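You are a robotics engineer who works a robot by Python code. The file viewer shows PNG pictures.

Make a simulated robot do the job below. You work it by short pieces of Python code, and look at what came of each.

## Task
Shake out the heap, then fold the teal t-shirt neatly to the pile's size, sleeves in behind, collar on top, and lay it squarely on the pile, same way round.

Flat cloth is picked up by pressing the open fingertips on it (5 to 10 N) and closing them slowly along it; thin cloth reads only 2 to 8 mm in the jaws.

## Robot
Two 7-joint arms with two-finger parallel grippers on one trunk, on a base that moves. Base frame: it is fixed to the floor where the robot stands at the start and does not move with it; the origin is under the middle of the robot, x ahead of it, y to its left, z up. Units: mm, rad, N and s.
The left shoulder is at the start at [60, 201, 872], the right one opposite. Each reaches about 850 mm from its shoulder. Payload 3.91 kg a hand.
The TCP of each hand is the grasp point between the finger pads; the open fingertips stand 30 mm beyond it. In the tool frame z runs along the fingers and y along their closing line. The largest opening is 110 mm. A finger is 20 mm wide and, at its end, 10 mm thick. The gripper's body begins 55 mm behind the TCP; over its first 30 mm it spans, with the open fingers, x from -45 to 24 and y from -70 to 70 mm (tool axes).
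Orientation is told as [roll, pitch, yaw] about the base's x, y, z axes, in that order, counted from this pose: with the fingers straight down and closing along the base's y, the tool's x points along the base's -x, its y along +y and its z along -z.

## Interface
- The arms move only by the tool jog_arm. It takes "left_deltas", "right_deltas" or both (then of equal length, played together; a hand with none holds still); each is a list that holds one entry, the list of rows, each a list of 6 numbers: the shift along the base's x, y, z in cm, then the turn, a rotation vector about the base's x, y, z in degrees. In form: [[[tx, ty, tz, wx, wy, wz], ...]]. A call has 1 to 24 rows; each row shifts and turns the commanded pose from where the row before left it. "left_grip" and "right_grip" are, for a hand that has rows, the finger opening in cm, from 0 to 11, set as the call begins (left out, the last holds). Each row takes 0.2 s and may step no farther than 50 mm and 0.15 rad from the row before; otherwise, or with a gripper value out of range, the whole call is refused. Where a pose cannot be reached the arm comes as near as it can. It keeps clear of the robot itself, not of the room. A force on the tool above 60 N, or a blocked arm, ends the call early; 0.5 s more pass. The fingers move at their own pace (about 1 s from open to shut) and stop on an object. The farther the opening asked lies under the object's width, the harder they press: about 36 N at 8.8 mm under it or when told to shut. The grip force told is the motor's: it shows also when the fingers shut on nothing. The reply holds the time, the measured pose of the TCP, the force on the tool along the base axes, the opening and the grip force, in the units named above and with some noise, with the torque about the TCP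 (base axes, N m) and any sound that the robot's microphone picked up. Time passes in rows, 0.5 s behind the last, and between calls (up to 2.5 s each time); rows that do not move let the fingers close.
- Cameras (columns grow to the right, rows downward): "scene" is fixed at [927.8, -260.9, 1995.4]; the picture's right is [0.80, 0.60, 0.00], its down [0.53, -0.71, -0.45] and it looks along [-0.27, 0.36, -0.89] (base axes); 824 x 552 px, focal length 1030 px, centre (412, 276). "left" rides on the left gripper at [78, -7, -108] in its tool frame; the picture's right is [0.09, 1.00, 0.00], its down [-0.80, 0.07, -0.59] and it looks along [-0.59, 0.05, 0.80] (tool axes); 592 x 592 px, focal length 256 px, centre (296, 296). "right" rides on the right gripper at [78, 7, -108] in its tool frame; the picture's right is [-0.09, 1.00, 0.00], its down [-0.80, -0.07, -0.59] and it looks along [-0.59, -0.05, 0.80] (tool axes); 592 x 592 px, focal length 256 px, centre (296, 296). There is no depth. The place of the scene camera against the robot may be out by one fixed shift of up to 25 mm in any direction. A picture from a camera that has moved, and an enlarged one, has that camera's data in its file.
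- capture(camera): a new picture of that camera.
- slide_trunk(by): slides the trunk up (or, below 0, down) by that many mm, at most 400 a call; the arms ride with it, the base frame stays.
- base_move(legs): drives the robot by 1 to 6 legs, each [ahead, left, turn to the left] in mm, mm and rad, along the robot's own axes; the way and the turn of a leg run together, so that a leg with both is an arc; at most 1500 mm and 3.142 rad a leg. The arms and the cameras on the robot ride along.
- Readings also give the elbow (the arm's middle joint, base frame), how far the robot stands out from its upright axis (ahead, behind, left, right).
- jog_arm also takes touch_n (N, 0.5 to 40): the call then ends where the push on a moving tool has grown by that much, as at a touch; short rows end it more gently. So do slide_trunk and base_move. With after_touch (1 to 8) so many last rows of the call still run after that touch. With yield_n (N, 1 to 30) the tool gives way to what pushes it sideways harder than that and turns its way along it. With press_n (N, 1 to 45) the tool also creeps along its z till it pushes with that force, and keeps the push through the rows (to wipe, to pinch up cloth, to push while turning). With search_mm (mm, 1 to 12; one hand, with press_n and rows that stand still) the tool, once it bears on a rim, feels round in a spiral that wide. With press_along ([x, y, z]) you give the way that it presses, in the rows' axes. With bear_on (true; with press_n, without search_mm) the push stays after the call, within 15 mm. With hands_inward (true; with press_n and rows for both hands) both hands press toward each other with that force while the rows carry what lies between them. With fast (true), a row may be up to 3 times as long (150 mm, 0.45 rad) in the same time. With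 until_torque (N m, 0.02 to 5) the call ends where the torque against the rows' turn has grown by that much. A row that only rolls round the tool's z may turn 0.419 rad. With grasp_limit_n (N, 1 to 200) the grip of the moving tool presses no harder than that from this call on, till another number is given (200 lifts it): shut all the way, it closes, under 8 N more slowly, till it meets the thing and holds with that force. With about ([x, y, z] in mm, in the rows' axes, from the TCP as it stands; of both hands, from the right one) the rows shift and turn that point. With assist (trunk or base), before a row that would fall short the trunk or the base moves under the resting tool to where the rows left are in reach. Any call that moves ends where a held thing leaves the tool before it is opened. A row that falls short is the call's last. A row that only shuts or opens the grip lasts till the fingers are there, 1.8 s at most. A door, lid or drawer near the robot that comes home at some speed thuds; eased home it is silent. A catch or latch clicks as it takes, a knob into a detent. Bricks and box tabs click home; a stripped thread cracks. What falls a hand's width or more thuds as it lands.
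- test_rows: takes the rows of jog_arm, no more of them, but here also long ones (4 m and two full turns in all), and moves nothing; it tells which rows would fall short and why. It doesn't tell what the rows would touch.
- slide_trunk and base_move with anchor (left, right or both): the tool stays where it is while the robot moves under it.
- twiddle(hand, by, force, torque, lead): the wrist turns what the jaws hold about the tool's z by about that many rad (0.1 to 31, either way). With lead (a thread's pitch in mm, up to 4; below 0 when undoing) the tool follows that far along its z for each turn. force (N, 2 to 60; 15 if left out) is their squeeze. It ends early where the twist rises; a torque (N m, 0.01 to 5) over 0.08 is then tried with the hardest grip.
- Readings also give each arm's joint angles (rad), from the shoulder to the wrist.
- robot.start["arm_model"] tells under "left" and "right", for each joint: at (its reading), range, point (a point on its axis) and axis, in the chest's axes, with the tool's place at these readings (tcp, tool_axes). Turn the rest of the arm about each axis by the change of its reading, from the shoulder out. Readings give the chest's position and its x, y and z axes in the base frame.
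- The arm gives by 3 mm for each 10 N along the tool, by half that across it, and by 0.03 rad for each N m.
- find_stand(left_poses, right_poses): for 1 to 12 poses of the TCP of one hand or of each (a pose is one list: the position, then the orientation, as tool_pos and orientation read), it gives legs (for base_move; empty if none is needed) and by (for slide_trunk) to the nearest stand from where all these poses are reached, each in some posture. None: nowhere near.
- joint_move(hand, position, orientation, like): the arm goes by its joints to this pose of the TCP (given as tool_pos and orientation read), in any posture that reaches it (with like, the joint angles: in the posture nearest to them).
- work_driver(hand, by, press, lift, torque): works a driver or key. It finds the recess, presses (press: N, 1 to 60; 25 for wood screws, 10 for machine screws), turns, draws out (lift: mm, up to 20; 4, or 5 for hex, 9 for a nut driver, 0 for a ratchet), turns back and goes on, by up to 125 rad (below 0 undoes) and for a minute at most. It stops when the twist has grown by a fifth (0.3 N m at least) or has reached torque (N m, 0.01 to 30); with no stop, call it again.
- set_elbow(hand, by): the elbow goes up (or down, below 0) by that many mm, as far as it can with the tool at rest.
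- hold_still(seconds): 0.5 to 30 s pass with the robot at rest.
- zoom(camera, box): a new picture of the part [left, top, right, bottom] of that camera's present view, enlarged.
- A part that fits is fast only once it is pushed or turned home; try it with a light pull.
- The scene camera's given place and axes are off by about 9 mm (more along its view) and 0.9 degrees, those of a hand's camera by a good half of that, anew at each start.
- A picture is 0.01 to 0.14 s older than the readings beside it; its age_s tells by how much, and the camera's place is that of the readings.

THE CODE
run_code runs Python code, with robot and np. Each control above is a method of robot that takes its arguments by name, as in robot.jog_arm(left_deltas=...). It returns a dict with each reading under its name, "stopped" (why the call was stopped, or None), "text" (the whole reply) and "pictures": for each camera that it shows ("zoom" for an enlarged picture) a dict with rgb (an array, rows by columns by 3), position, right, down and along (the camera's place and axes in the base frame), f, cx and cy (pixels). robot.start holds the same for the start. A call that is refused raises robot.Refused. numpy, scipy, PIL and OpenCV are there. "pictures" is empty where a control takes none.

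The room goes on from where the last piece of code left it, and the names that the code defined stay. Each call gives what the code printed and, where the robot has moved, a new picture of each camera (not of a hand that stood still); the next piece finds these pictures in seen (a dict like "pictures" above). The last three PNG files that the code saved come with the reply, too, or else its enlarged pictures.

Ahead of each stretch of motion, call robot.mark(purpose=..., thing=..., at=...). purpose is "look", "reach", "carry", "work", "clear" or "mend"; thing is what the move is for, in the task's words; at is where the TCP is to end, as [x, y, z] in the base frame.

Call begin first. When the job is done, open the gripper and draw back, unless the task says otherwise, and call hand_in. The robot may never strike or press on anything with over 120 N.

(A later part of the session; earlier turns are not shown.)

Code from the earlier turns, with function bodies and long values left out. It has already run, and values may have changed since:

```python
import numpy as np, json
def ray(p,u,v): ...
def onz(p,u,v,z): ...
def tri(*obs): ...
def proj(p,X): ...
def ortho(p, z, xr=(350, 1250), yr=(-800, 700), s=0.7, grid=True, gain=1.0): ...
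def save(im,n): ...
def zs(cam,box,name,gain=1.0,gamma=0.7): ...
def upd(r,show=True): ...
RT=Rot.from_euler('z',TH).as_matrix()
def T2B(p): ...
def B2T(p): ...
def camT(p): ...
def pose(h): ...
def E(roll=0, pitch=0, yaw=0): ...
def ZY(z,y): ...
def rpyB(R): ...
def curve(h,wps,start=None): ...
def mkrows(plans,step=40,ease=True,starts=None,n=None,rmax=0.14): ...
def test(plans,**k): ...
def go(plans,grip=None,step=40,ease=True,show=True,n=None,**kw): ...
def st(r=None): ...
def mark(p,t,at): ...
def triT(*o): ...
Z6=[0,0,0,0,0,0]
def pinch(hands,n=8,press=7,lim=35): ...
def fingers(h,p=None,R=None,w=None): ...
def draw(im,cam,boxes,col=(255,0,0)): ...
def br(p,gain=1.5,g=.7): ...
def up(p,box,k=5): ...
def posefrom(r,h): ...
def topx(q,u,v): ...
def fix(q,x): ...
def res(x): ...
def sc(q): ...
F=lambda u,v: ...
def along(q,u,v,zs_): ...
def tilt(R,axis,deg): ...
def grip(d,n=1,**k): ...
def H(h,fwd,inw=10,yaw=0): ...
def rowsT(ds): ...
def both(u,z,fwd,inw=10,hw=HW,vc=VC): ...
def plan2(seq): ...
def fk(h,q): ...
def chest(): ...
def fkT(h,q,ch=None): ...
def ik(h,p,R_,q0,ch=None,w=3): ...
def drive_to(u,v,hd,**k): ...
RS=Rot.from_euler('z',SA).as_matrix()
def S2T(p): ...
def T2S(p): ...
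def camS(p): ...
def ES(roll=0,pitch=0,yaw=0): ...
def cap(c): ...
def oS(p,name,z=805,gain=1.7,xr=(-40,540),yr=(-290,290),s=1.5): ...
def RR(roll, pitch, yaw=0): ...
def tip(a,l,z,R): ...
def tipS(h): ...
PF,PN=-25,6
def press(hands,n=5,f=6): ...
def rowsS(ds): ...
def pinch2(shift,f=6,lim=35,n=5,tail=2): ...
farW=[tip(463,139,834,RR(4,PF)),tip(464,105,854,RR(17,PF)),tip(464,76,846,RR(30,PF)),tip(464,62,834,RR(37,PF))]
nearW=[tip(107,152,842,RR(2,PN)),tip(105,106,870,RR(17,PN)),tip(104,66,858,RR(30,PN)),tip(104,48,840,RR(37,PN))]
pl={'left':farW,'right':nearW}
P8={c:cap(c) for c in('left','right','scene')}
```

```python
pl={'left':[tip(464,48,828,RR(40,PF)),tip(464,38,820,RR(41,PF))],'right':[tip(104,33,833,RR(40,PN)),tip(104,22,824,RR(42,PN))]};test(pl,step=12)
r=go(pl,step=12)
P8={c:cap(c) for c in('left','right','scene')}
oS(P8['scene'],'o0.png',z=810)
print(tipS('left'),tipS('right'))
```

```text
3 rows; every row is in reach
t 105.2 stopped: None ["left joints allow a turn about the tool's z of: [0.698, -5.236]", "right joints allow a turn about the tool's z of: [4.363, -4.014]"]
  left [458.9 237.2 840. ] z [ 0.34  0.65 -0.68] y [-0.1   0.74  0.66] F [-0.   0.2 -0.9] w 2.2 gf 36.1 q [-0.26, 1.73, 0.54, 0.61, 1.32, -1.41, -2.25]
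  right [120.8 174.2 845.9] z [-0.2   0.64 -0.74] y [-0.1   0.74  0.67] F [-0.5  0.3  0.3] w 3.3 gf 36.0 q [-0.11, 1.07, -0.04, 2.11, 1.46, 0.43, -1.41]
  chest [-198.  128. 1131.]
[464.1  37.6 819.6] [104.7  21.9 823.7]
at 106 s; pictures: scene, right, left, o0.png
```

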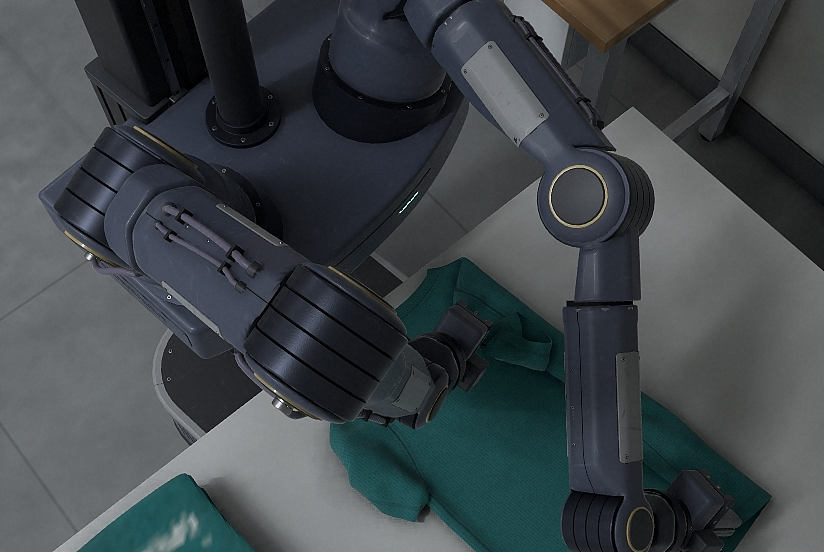

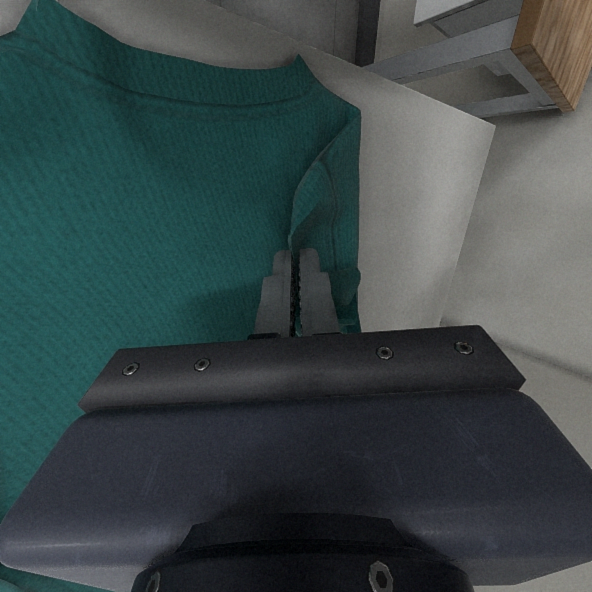

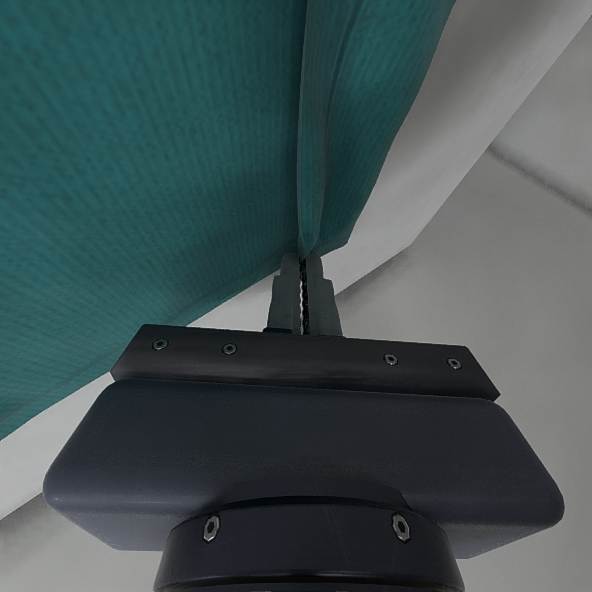

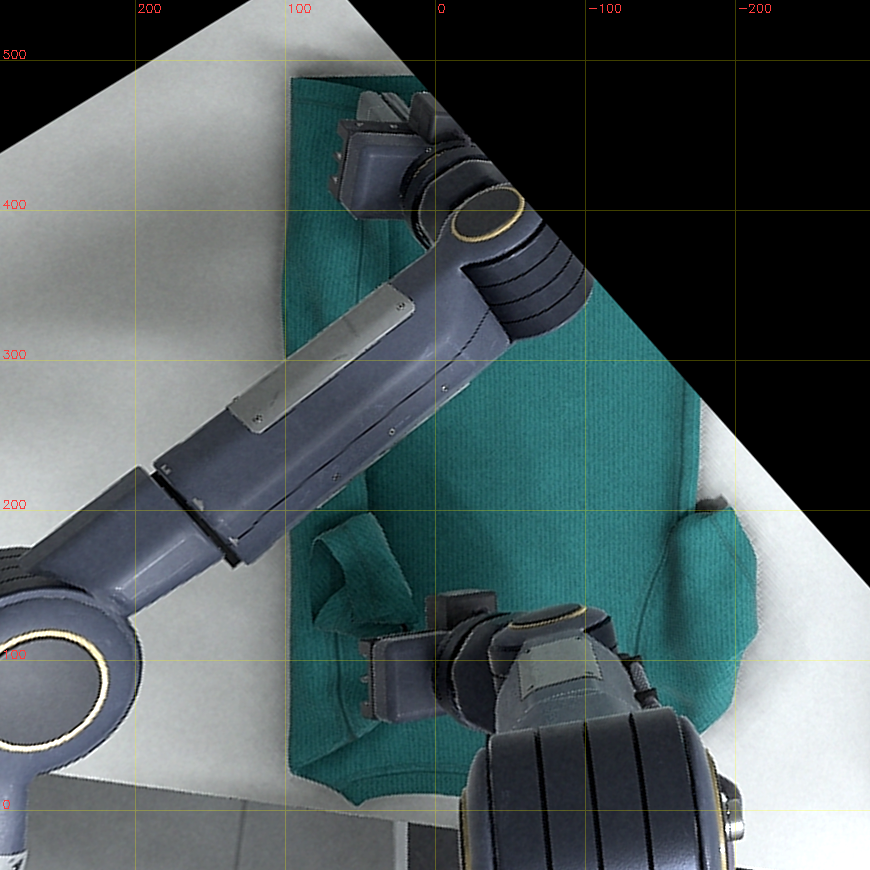

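```python
mark('clear','left side of the teal t-shirt, folded in',tip(300,60,1020,RR(0,-5))[0])
r=grip({'left':20,'right':22})
pl={'left':[tip(455,14,848,RR(38,PF)),tip(410,20,930,RR(18,-18)),tip(300,70,1040,RR(0,-5))],
    'right':[tip(108,-8,852,RR(40,PN)),tip(170,-90,940,RR(20,0)),tip(330,-200,1010,RR(3,-12))]}
test(pl)
r=go(pl,step=36)
P9={c:cap(c) for c in('left','right','scene')}
oS(P9['scene'],'o0.png',z=810)
```

```text
t 106.3 stopped: None ["left joints allow a turn about the tool's z of: [0.698, -5.236]", "right joints allow a turn about the tool's z of: [4.363, -4.014]"]
  left [458.7 237.  840.4] z [ 0.34  0.65 -0.68] y [-0.1   0.74  0.66] F [-0.   0.2 -0.5] w 20.2 gf 0.1 q [-0.26, 1.73, 0.54, 0.61, 1.32, -1.41, -2.25]
  right [120.4 174.  845.7] z [-0.2   0.64 -0.74] y [-0.1   0.74  0.67] F [-0.4  0.3  0.6] w 22.3 gf 0.1 q [-0.11, 1.07, -0.04, 2.11, 1.46, 0.43, -1.41]
  chest [-198.  128. 1131.]
10 rows; every row is in reach
t 109.6 stopped: None ["left joints allow a turn about the tool's z of: [0.873, -5.585]", "right joints allow a turn about the tool's z of: [3.84, -3.491]"]
  left [ 299.4  267.9 1070.2] z [ 0.09  0.01 -1.  ] y [-0.13  0.99 -0.  ] F [-0.1  0.1 -0.7] w 20.2 gf 0.0 q [0.28, 0.98, 1.14, 1.51, 1.96, -1.5, -2.12]
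  right [ 361.4    1.6 1039.5] z [ 0.2   0.08 -0.98] y [-0.13  0.99  0.05] F [-0.5  0.2  0.2] w 22.3 gf 0.0 q [-0.69, 0.77, -0.96, 1.62, 0.44, 0.81, -0.34]
  chest [-198.  129. 1131.]
at 110 s; pictures: scene, right, left, o0.png
```

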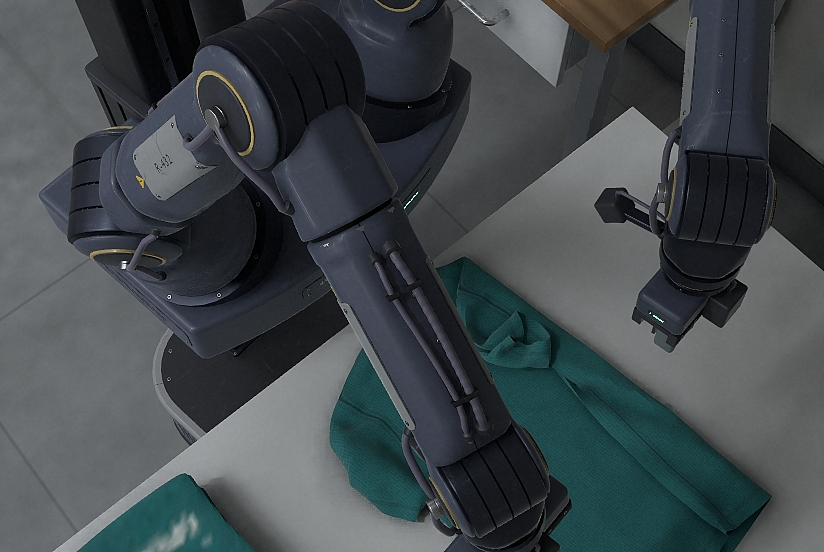

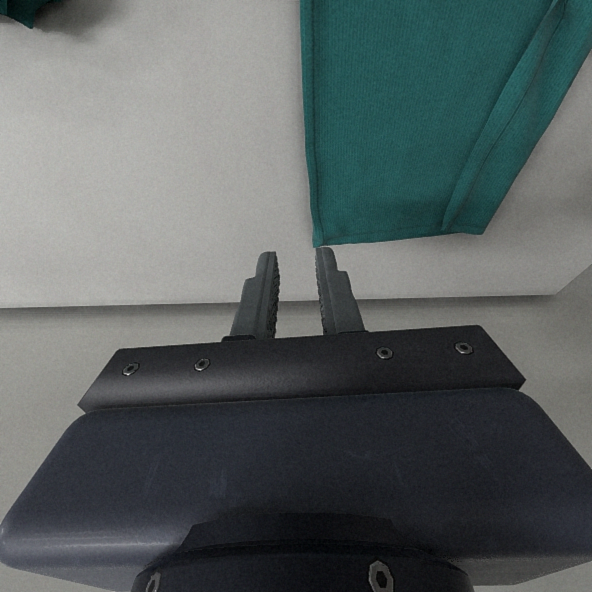

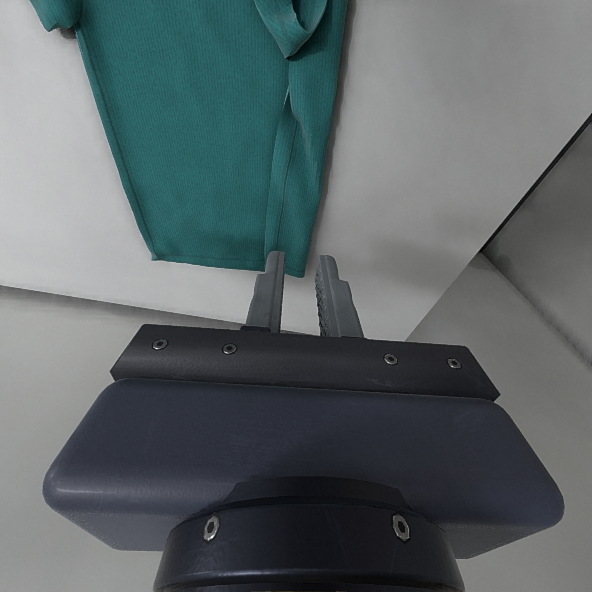

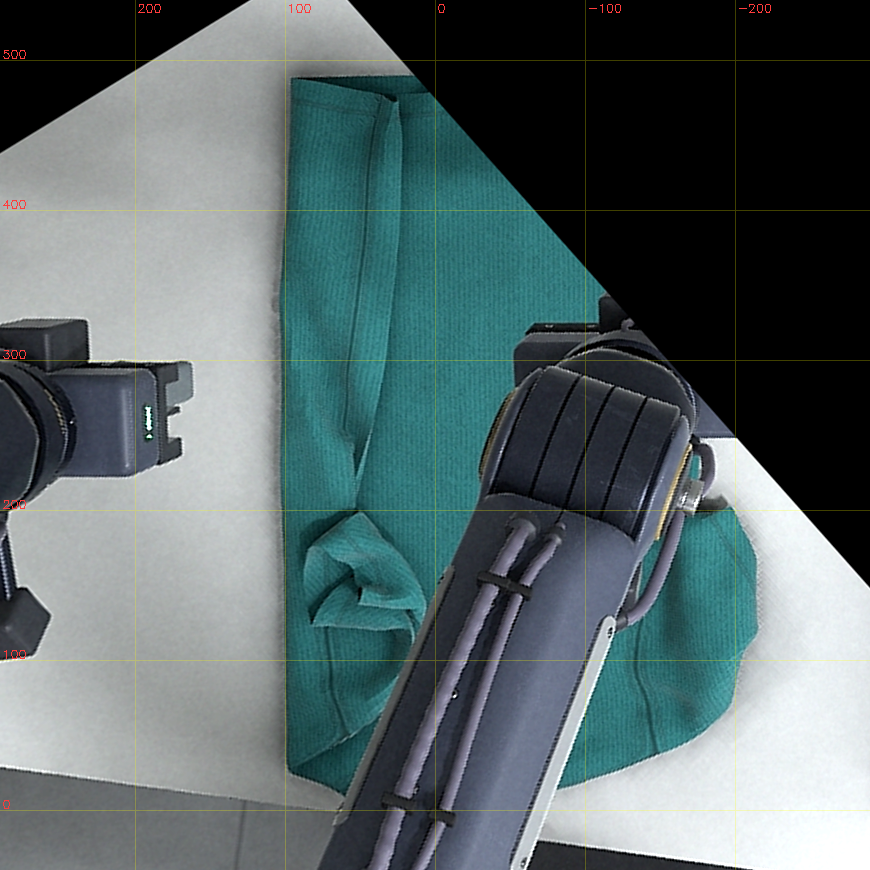

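```python
zf=zs('scene',[440,270,600,390],'z1.png',2.0)
zL2=zs('left',[225,0,365,100],'z2.png',2.2)
```

```text
at 110 s; pictures: z1.png, z2.png
```

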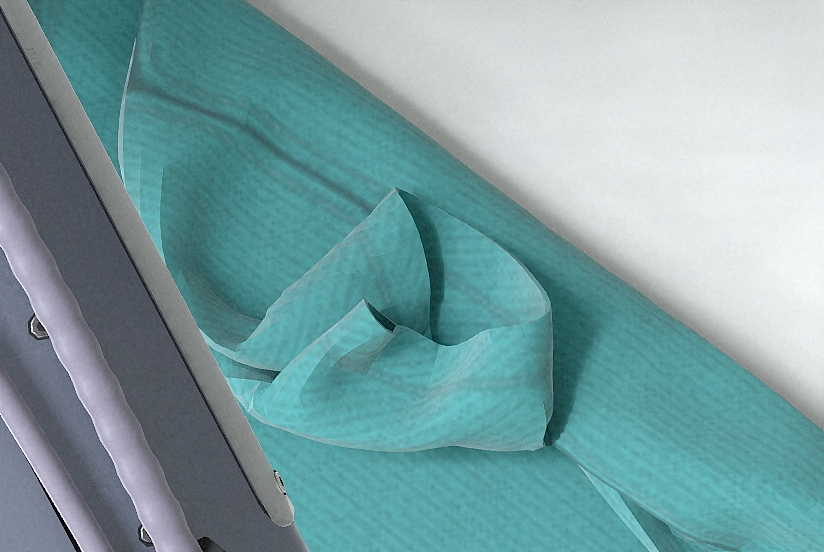

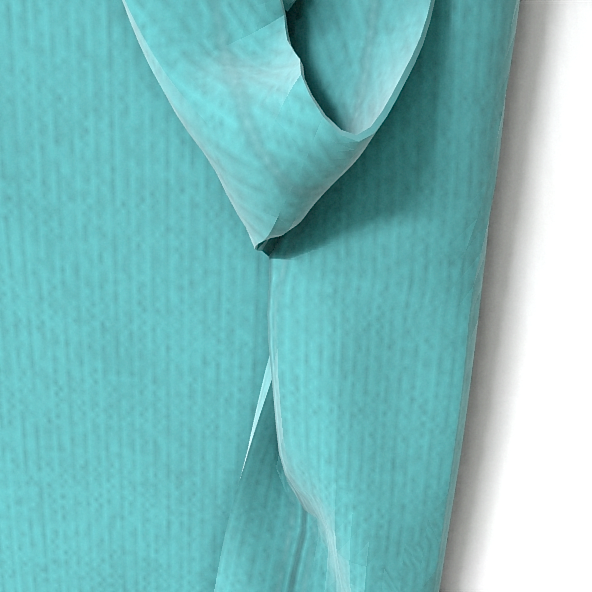

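```python
def triS(*o):
    X,e=tri(*o);return np.round(T2S(B2T(X)),1),e
def alS(q,u,v,zs_): return [np.round(T2S(B2T(onz(q,u,v,z)))).tolist() for z in zs_]
print(triS((sc(zf),546,316),(zL2,352,135)),triS((sc(zf),441,345),(zL2,300,60)),triS((sc(zf),396,324),(zL2,288,10)),triS((sc(zf),546,446),(zL2,256,250)))
print('outer peak',alS(sc(zf),398,188,(830,845,860)),'inner peak',alS(sc(zf),364,299,(830,845,860)),'root',alS(sc(zf),250,410,(806,815)))
```

```text
(array([182.1,  70. , 834.4]), array([1.6, 1.6])) (array([165.5,  56.7, 806.5]), array([5.3, 5.3])) (array([155.6,  53.1, 807.6]), array([8., 8.])) (array([201.7,  49.4, 814.4]), array([1.8, 1.8]))
outer peak [[128.0, 74.0, 830.0], [131.0, 68.0, 845.0], [134.0, 62.0, 860.0]] inner peak [[141.0, 44.0, 830.0], [144.0, 38.0, 845.0], [147.0, 32.0, 860.0]] root [[134.0, 8.0, 806.0], [136.0, 5.0, 815.0]]
at 110 s; pictures: none, as the robot has not moved
```

```python
brush=[tip(130,112,885,RR(-14,0,-25)),tip(126,98,823,RR(-18,0,-30)),tip(158,48,828,RR(-5,0,-30)),tip(182,8,817,RR(10,0,-28)),tip(196,-22,815,RR(14,0,-24)),tip(185,-70,862,RR(10,3,-14))]
nearR=[tip(128,-203,880,RR(6,PN)),tip(125,-205,806,RR(6,PN)),tip(123,-165,850,RR(-2,PN)),tip(121,-105,888,RR(-17,PN)),tip(120,-45,868,RR(-30,PN)),tip(120,-2,826,RR(-42,PN))]
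farR=[tip(452,-166,868,RR(3,PF)),tip(460,-168,806,RR(3,PF)),tip(461,-139,834,RR(-4,PF)),tip(462,-105,854,RR(-17,PF)),tip(462,-70,844,RR(-30,PF)),tip(462,-38,820,RR(-41,PF))]
hold=[tip(350,-195,990,RR(3,-14)),tip(370,-190,970,RR(3,-16)),tip(385,-186,955,RR(3,-18)),tip(400,-182,940,RR(3,-20)),tip(410,-180,930,RR(3,-21)),tip(425,-175,910,RR(3,-23))]
test({'left':brush+nearR[:1],'right':hold+farR[:1]},step=30)
test({'left':brush+nearR,'right':hold+farR},step=45)
oS(P9['right'],'o2.png',z=804,xr=(300,540),yr=(-240,120),s=2.4,gain=1.8)
```

```text
25 rows; every row is in reach
31 rows; every row is in reach
at 110 s; pictures: scene, o2.png
```

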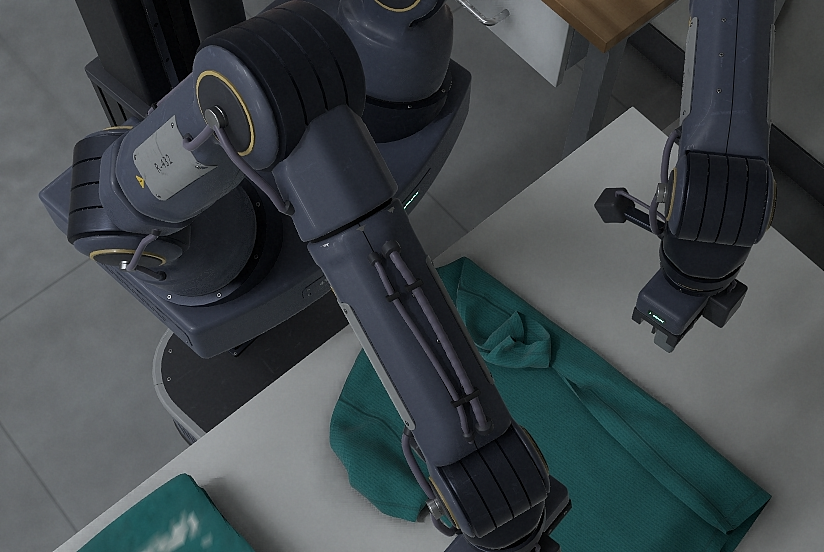

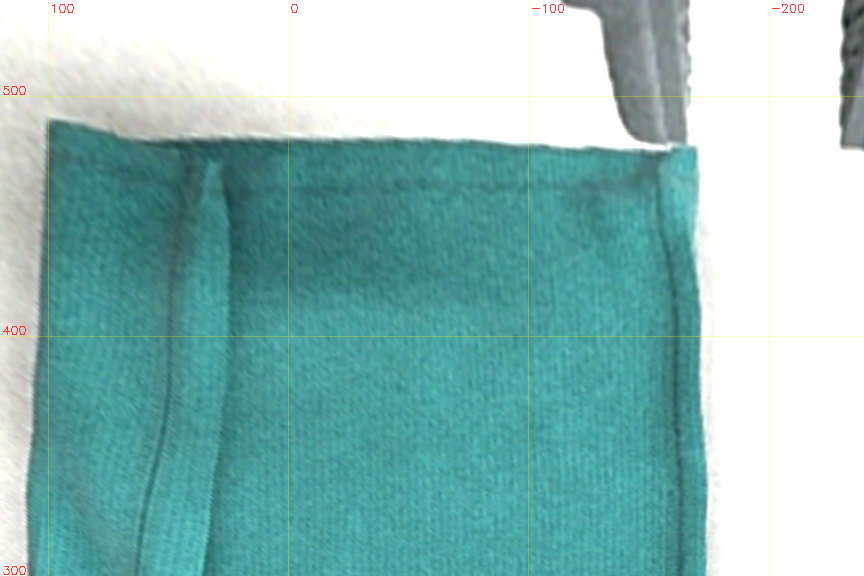

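```python
mark('work','lay the left sleeve of the teal t-shirt flat',tip(150,-110,900,RR(8,4,-8))[0])
pl={'left':brush+[tip(150,-120,905,RR(8,5,-6))],'right':hold+farR[:1]}
r=go(pl,grip={'right':42},step=28)
P10={c:cap(c) for c in('left','right','scene')}
oS(P10['scene'],'o0.png',z=810)
oS(P10['left'],'o1.png',z=810,xr=(0,300),yr=(-260,140),s=2,gain=2)
oS(P10['right'],'o2.png',z=804,xr=(300,540),yr=(-240,120),s=2.4,gain=1.8)
```

```text
t 115.6 stopped: None ["left joints allow a turn about the tool's z of: [1.222, -5.061]", "right joints allow a turn about the tool's z of: [1.222, -3.84]"]
  left [182.   54.1 934.5] z [-0.11  0.13 -0.99] y [-0.03  0.99  0.14] F [ 0.1  0.2 -0.3] w 20.2 gf 0.1 q [-0.2, 1.46, 1.03, 1.47, 1.86, -1.55, -1.66]
  right [471.9  49.7 895.4] z [ 0.41  0.11 -0.91] y [-0.14  0.99  0.06] F [-0.4  0.2  0.2] w 42.3 gf 0.0 q [-0.38, 1.15, -0.65, 1.34, 0.65, 0.39, -0.43]
  chest [-198.  129. 1131.]
at 116 s; pictures: scene, right, left, o0.png, o1.png, o2.png
```

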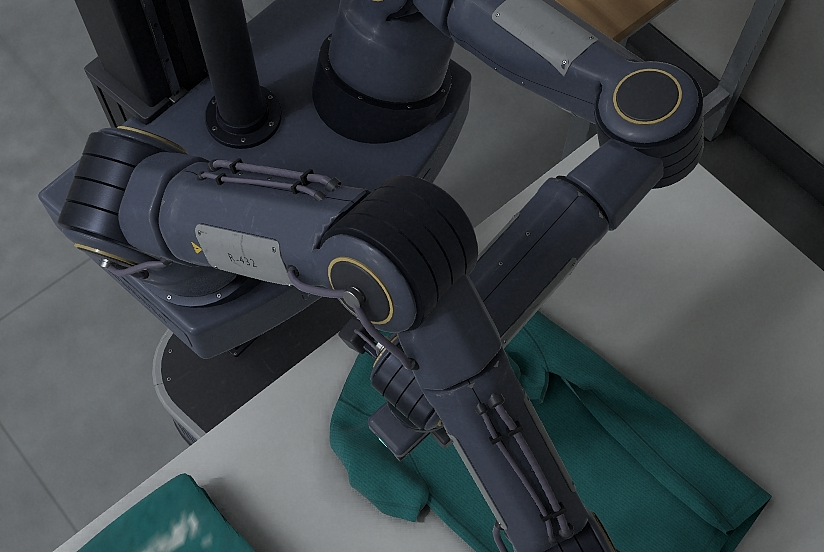

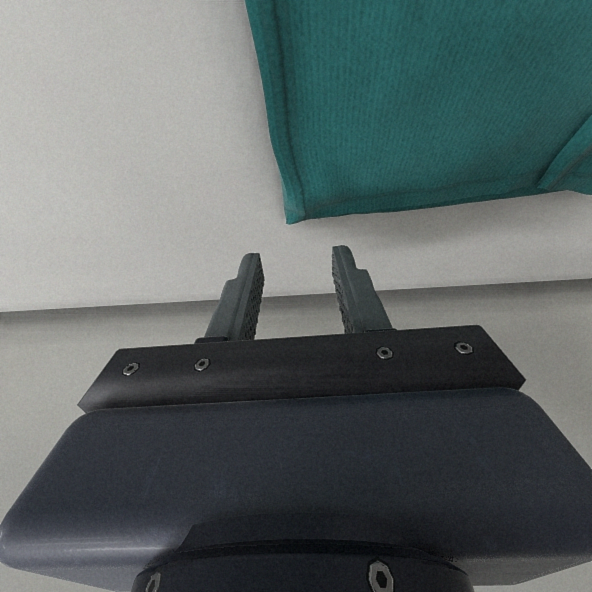

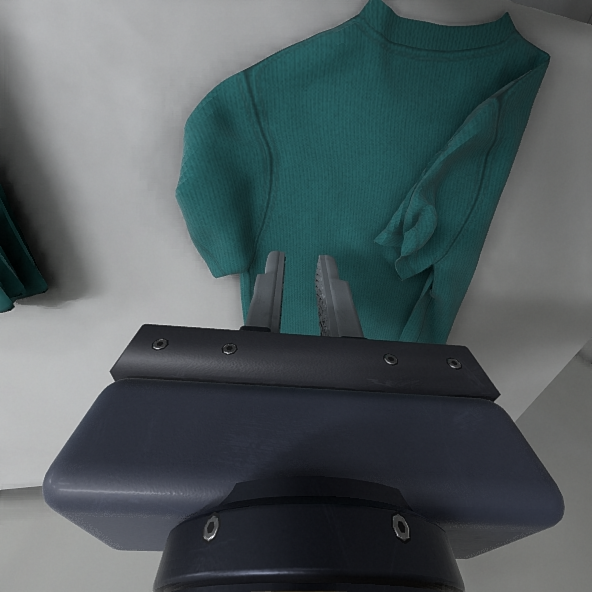

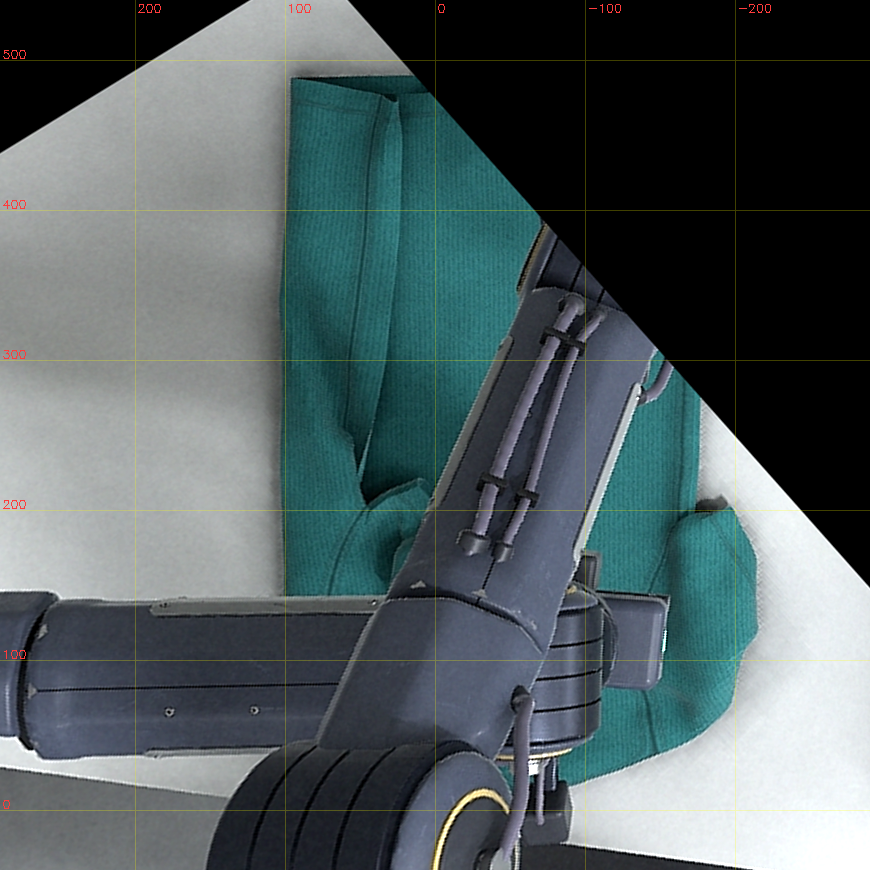

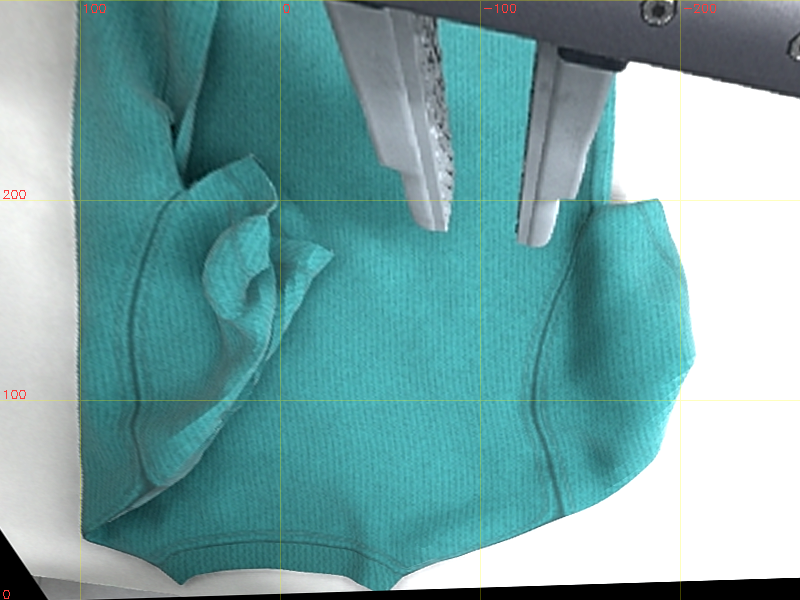

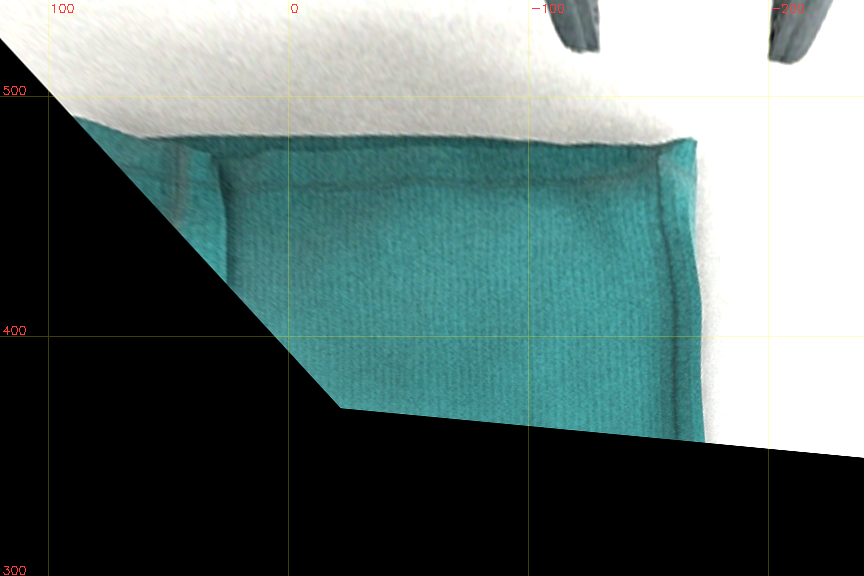

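```python
mark('reach','right hem corner and right sleeve of the teal t-shirt',tip(128,-207,805,RR(6,PN))[0])
pl={'left':[tip(130,-200,868,RR(6,PN)),tip(128,-207,815,RR(6,PN))],'right':[tip(460,-167,845,RR(3,PF)),tip(464,-167,814,RR(3,PF))]}
test(pl,step=24)
r=go(pl,grip={'left':46},step=24,show=False)
r=press(['left','right'],n=6)
```

```text
7 rows; every row is in reach
t 118.9 stopped: None ["left joints allow a turn about the tool's z of: [1.396, -4.712]", "right joints allow a turn about the tool's z of: [3.665, -3.84]"]
  left [171.1 -33.1 834.5] z [-0.11  0.09 -0.99] y [-0.13  0.99  0.1 ] F [-1.1  1.   6.4] w 46.0 gf 0.2 q [-0.38, 1.72, 0.95, 1.2, 1.76, -1.39, -1.57]
  right [483.8  50.9 832.9] z [ 0.42  0.1  -0.9 ] y [-0.13  0.99  0.05] F [-1.7 -0.7  6.3] w 42.4 gf 0.3 q [-0.29, 1.29, -0.59, 1.23, 0.66, 0.32, -0.43]
  chest [-199.  128. 1130.]
[array([ 127.6, -207.1,  804.8]), array([ 464.3, -167. ,  805.8])]
at 119 s; pictures: scene, right, left
```

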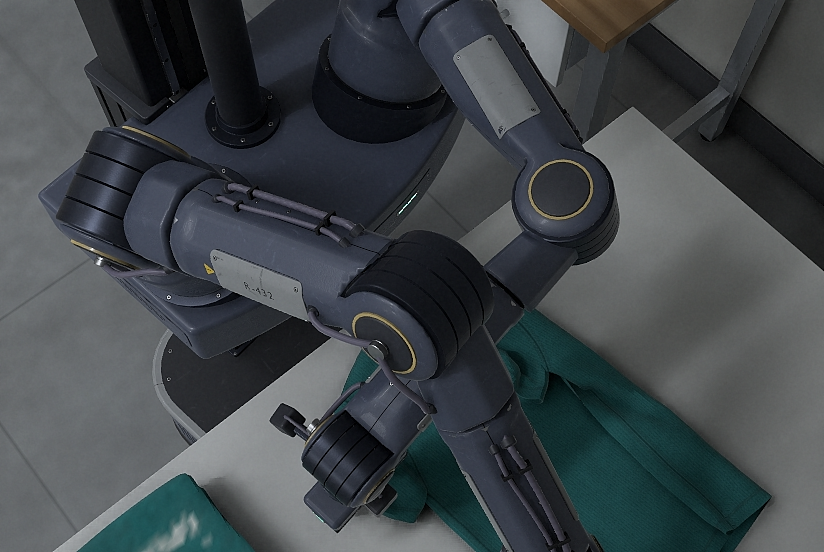

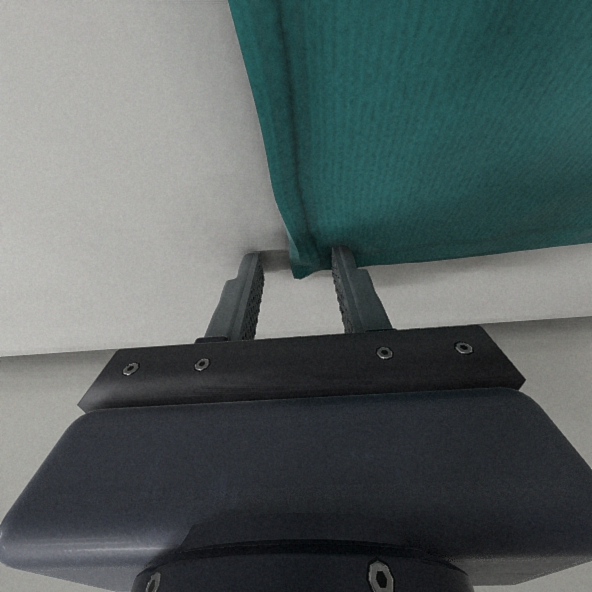

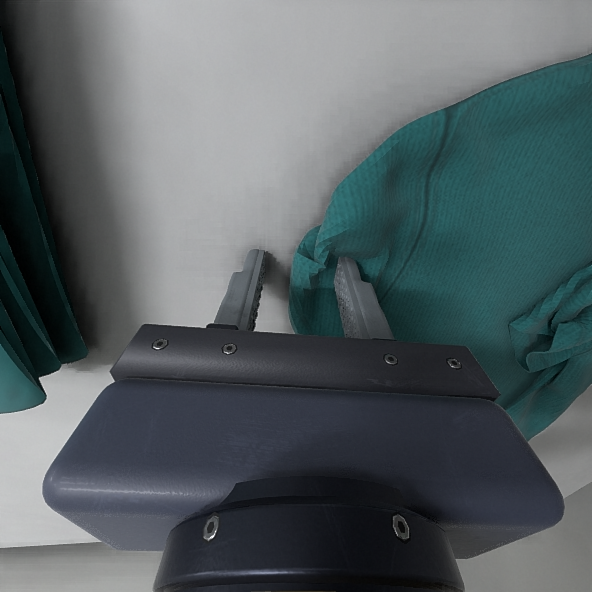

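```python
r=pinch2({'left':(0,18,0),'right':(0,17,0)})
farW=[tip(465,-138,834,RR(-4,PF)),tip(466,-104,854,RR(-17,PF)),tip(466,-70,844,RR(-30,PF)),tip(466,-46,826,RR(-40,PF))]
nearW=[tip(126,-166,850,RR(-2,PN)),tip(125,-105,886,RR(-17,PN)),tip(124,-48,868,RR(-30,PN)),tip(124,-12,836,RR(-40,PN))]
pl={'left':nearW,'right':farW};test(pl,step=24)
```

```text
t 120.7 stopped: None ["left joints allow a turn about the tool's z of: [1.396, -4.712]", "right joints allow a turn about the tool's z of: [3.665, -3.84]"]
  left [168.5 -15.5 833.9] z [-0.11  0.09 -0.99] y [-0.13  0.99  0.11] F [ 0.6 -1.1  4.8] w 3.0 gf 36.1 q [-0.33, 1.7, 0.94, 1.27, 1.76, -1.38, -1.55]
  right [482.4  67.5 833.4] z [ 0.42  0.1  -0.9 ] y [-0.13  0.99  0.05] F [-0.1 -1.5  5.8] w 3.0 gf 35.8 q [-0.33, 1.31, -0.6, 1.23, 0.66, 0.32, -0.39]
  chest [-198.  128. 1130.]
[array([ 127.2, -189.2,  804.2]), array([ 465.3, -150.4,  806.4])]
12 rows; every row is in reach
at 121 s; pictures: scene, right, left
```

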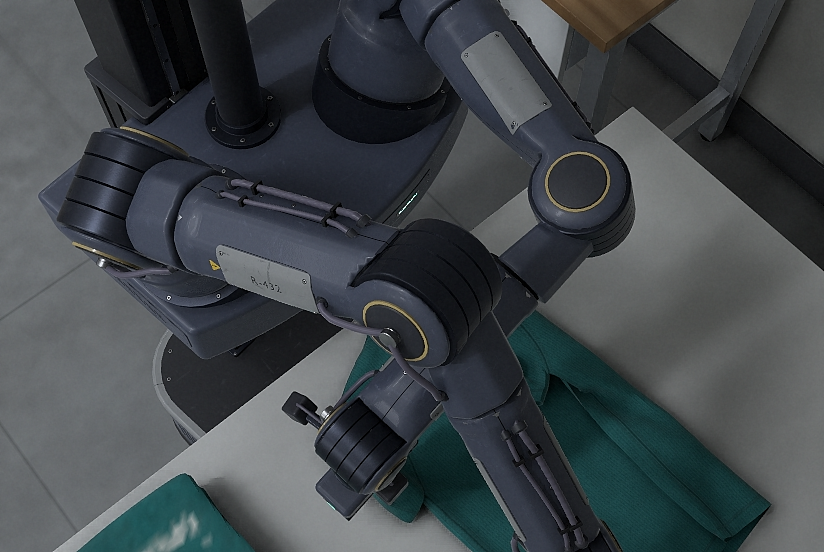

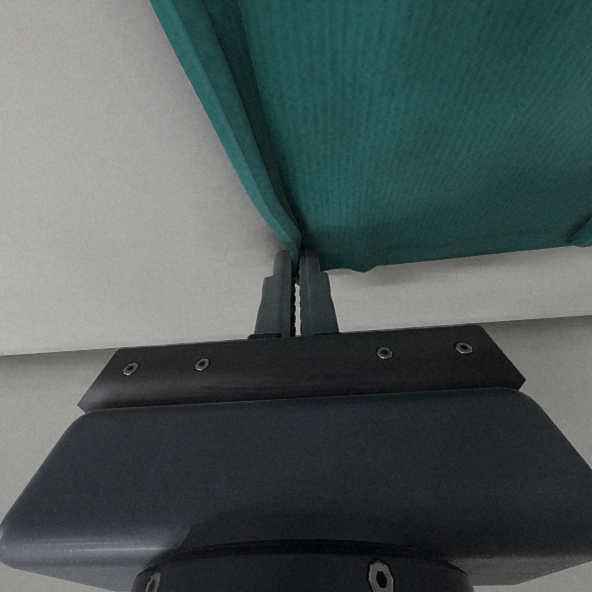

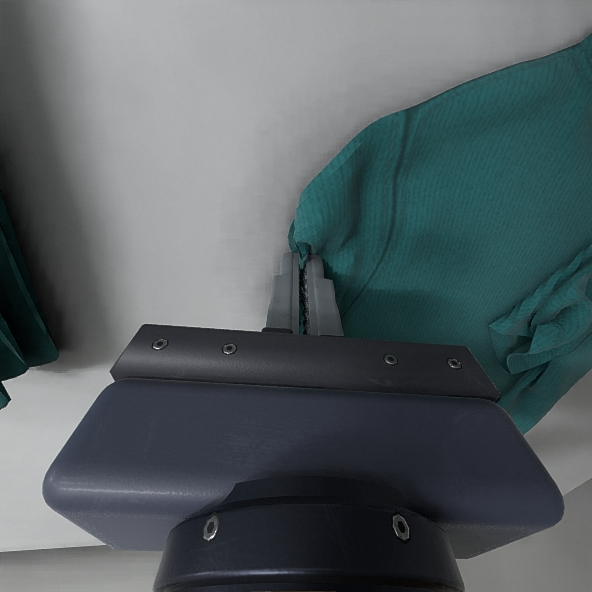

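```python
mark('work','fold the right side and sleeve of the teal t-shirt in',farW[-1][0])
r=go(pl,step=24)
P11={c:cap(c) for c in('left','right','scene')}
oS(P11['scene'],'o0.png',z=808)
oS(P11['left'],'o1.png',z=808,xr=(-20,300),yr=(-200,140),s=2,gain=2)
oS(P11['right'],'o2.png',z=808,xr=(300,540),yr=(-200,140),s=2.4,gain=1.8)
```

```text
t 125.9 stopped: None ["left joints allow a turn about the tool's z of: [0.873, -5.061]", "right joints allow a turn about the tool's z of: [2.618, -3.84]"]
  left [139.9 181.7 856.3] z [-0.02 -0.64 -0.76] y [-0.11  0.76 -0.64] F [-0.2 -0.2 -0.5] w 2.9 gf 36.0 q [0.93, 1.78, 1.22, 2.07, 1.45, -1.09, -2.02]
  right [466.7 190.1 843.4] z [ 0.49 -0.52 -0.7 ] y [-0.1   0.76 -0.64] F [-0.2 -0.  -0.2] w 3.0 gf 36.3 q [-0.65, 1.75, -0.8, 0.66, -0.33, 1.0, 0.68]
  chest [-199.  130. 1131.]
at 126 s; pictures: scene, right, left, o0.png, o1.png, o2.png
```

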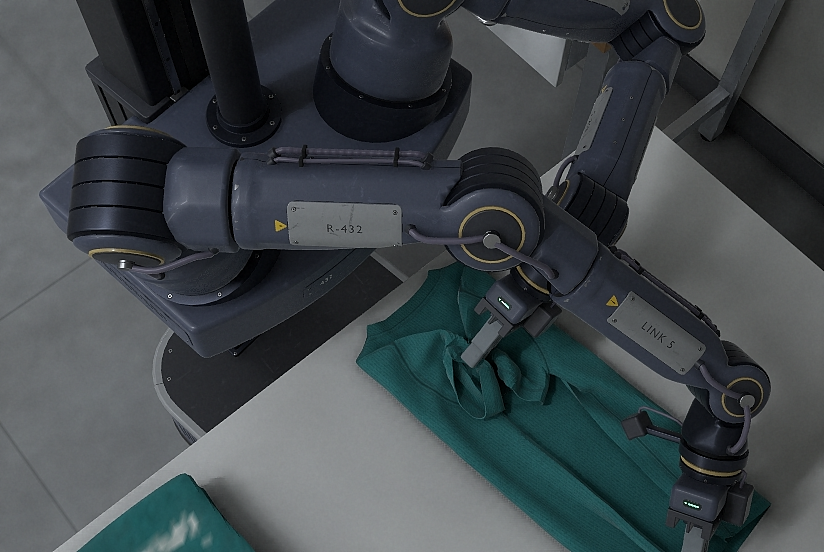

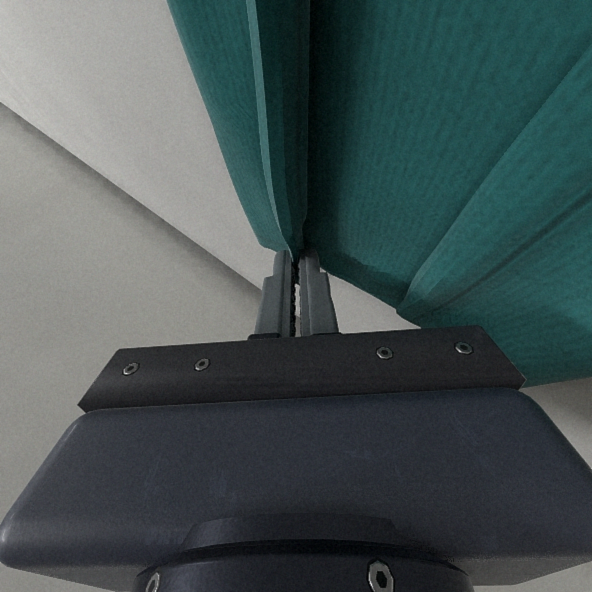

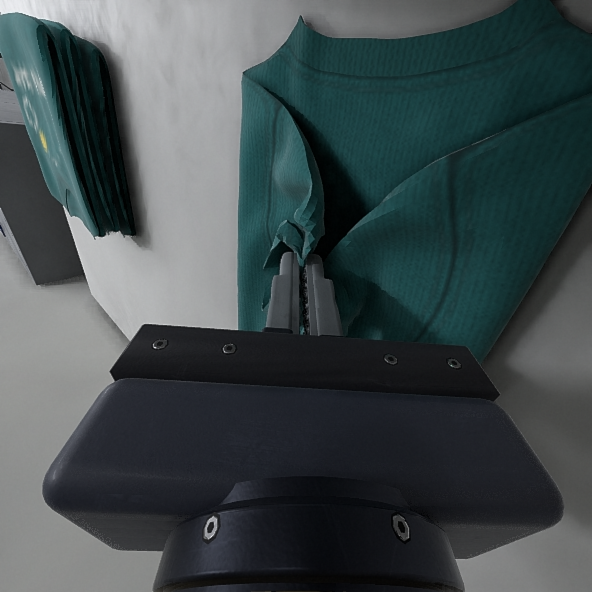

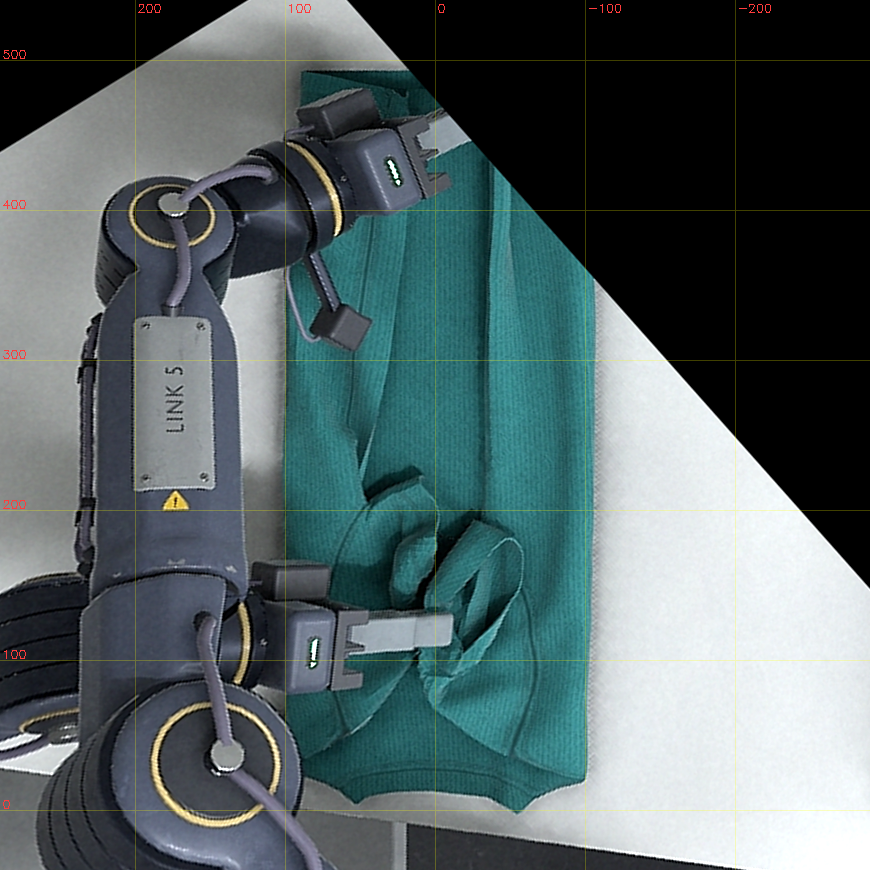

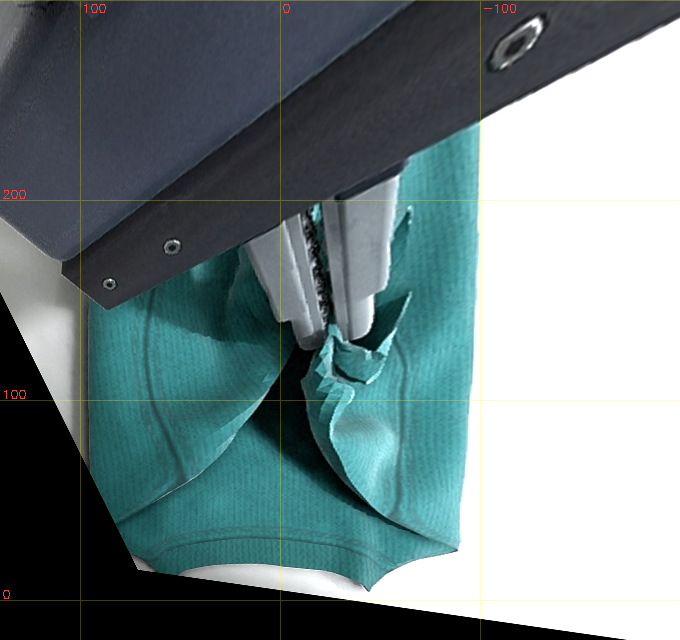

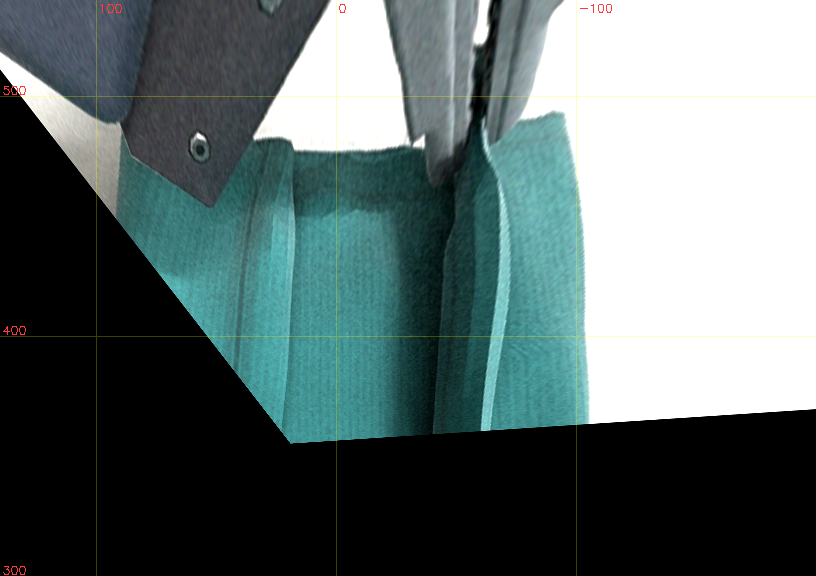

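```python
pl={'left':[tip(125,3,827,RR(-42,PN))],'right':[tip(466,-33,819,RR(-41,PF))]};test(pl,step=9)
r=go(pl,step=9,show=False)
mark('clear','right side of the teal t-shirt, folded in',tip(125,60,900,RR(-30,PN))[0])
r=grip({'left':22,'right':20})
P11={c:cap(c) for c in('left','right','scene')}
oS(P11['scene'],'o0.png',z=808)
zf=zs('scene',[380,290,580,440],'z1.png',2.0)
```

```text
2 rows; every row is in reach
t 127.8 stopped: None ["left joints allow a turn about the tool's z of: [0.873, -5.061]", "right joints allow a turn about the tool's z of: [2.443, -3.84]"]
  left [137.8 197.6 848.7] z [-0.02 -0.67 -0.74] y [-0.1   0.74 -0.67] F [-0.4  0.1 -0.1] w 21.8 gf 0.1 q [1.01, 1.78, 1.2, 2.06, 1.5, -1.07, -2.14]
  right [465.1 203.1 839.5] z [ 0.5  -0.53 -0.68] y [-0.1   0.75 -0.66] F [-0.1  0.1  0.4] w 19.9 gf 0.0 q [-0.64, 1.79, -0.8, 0.58, -0.34, 1.06, 0.67]
  chest [-199.  130. 1131.]
at 128 s; pictures: scene, right, left, o0.png, z1.png
```

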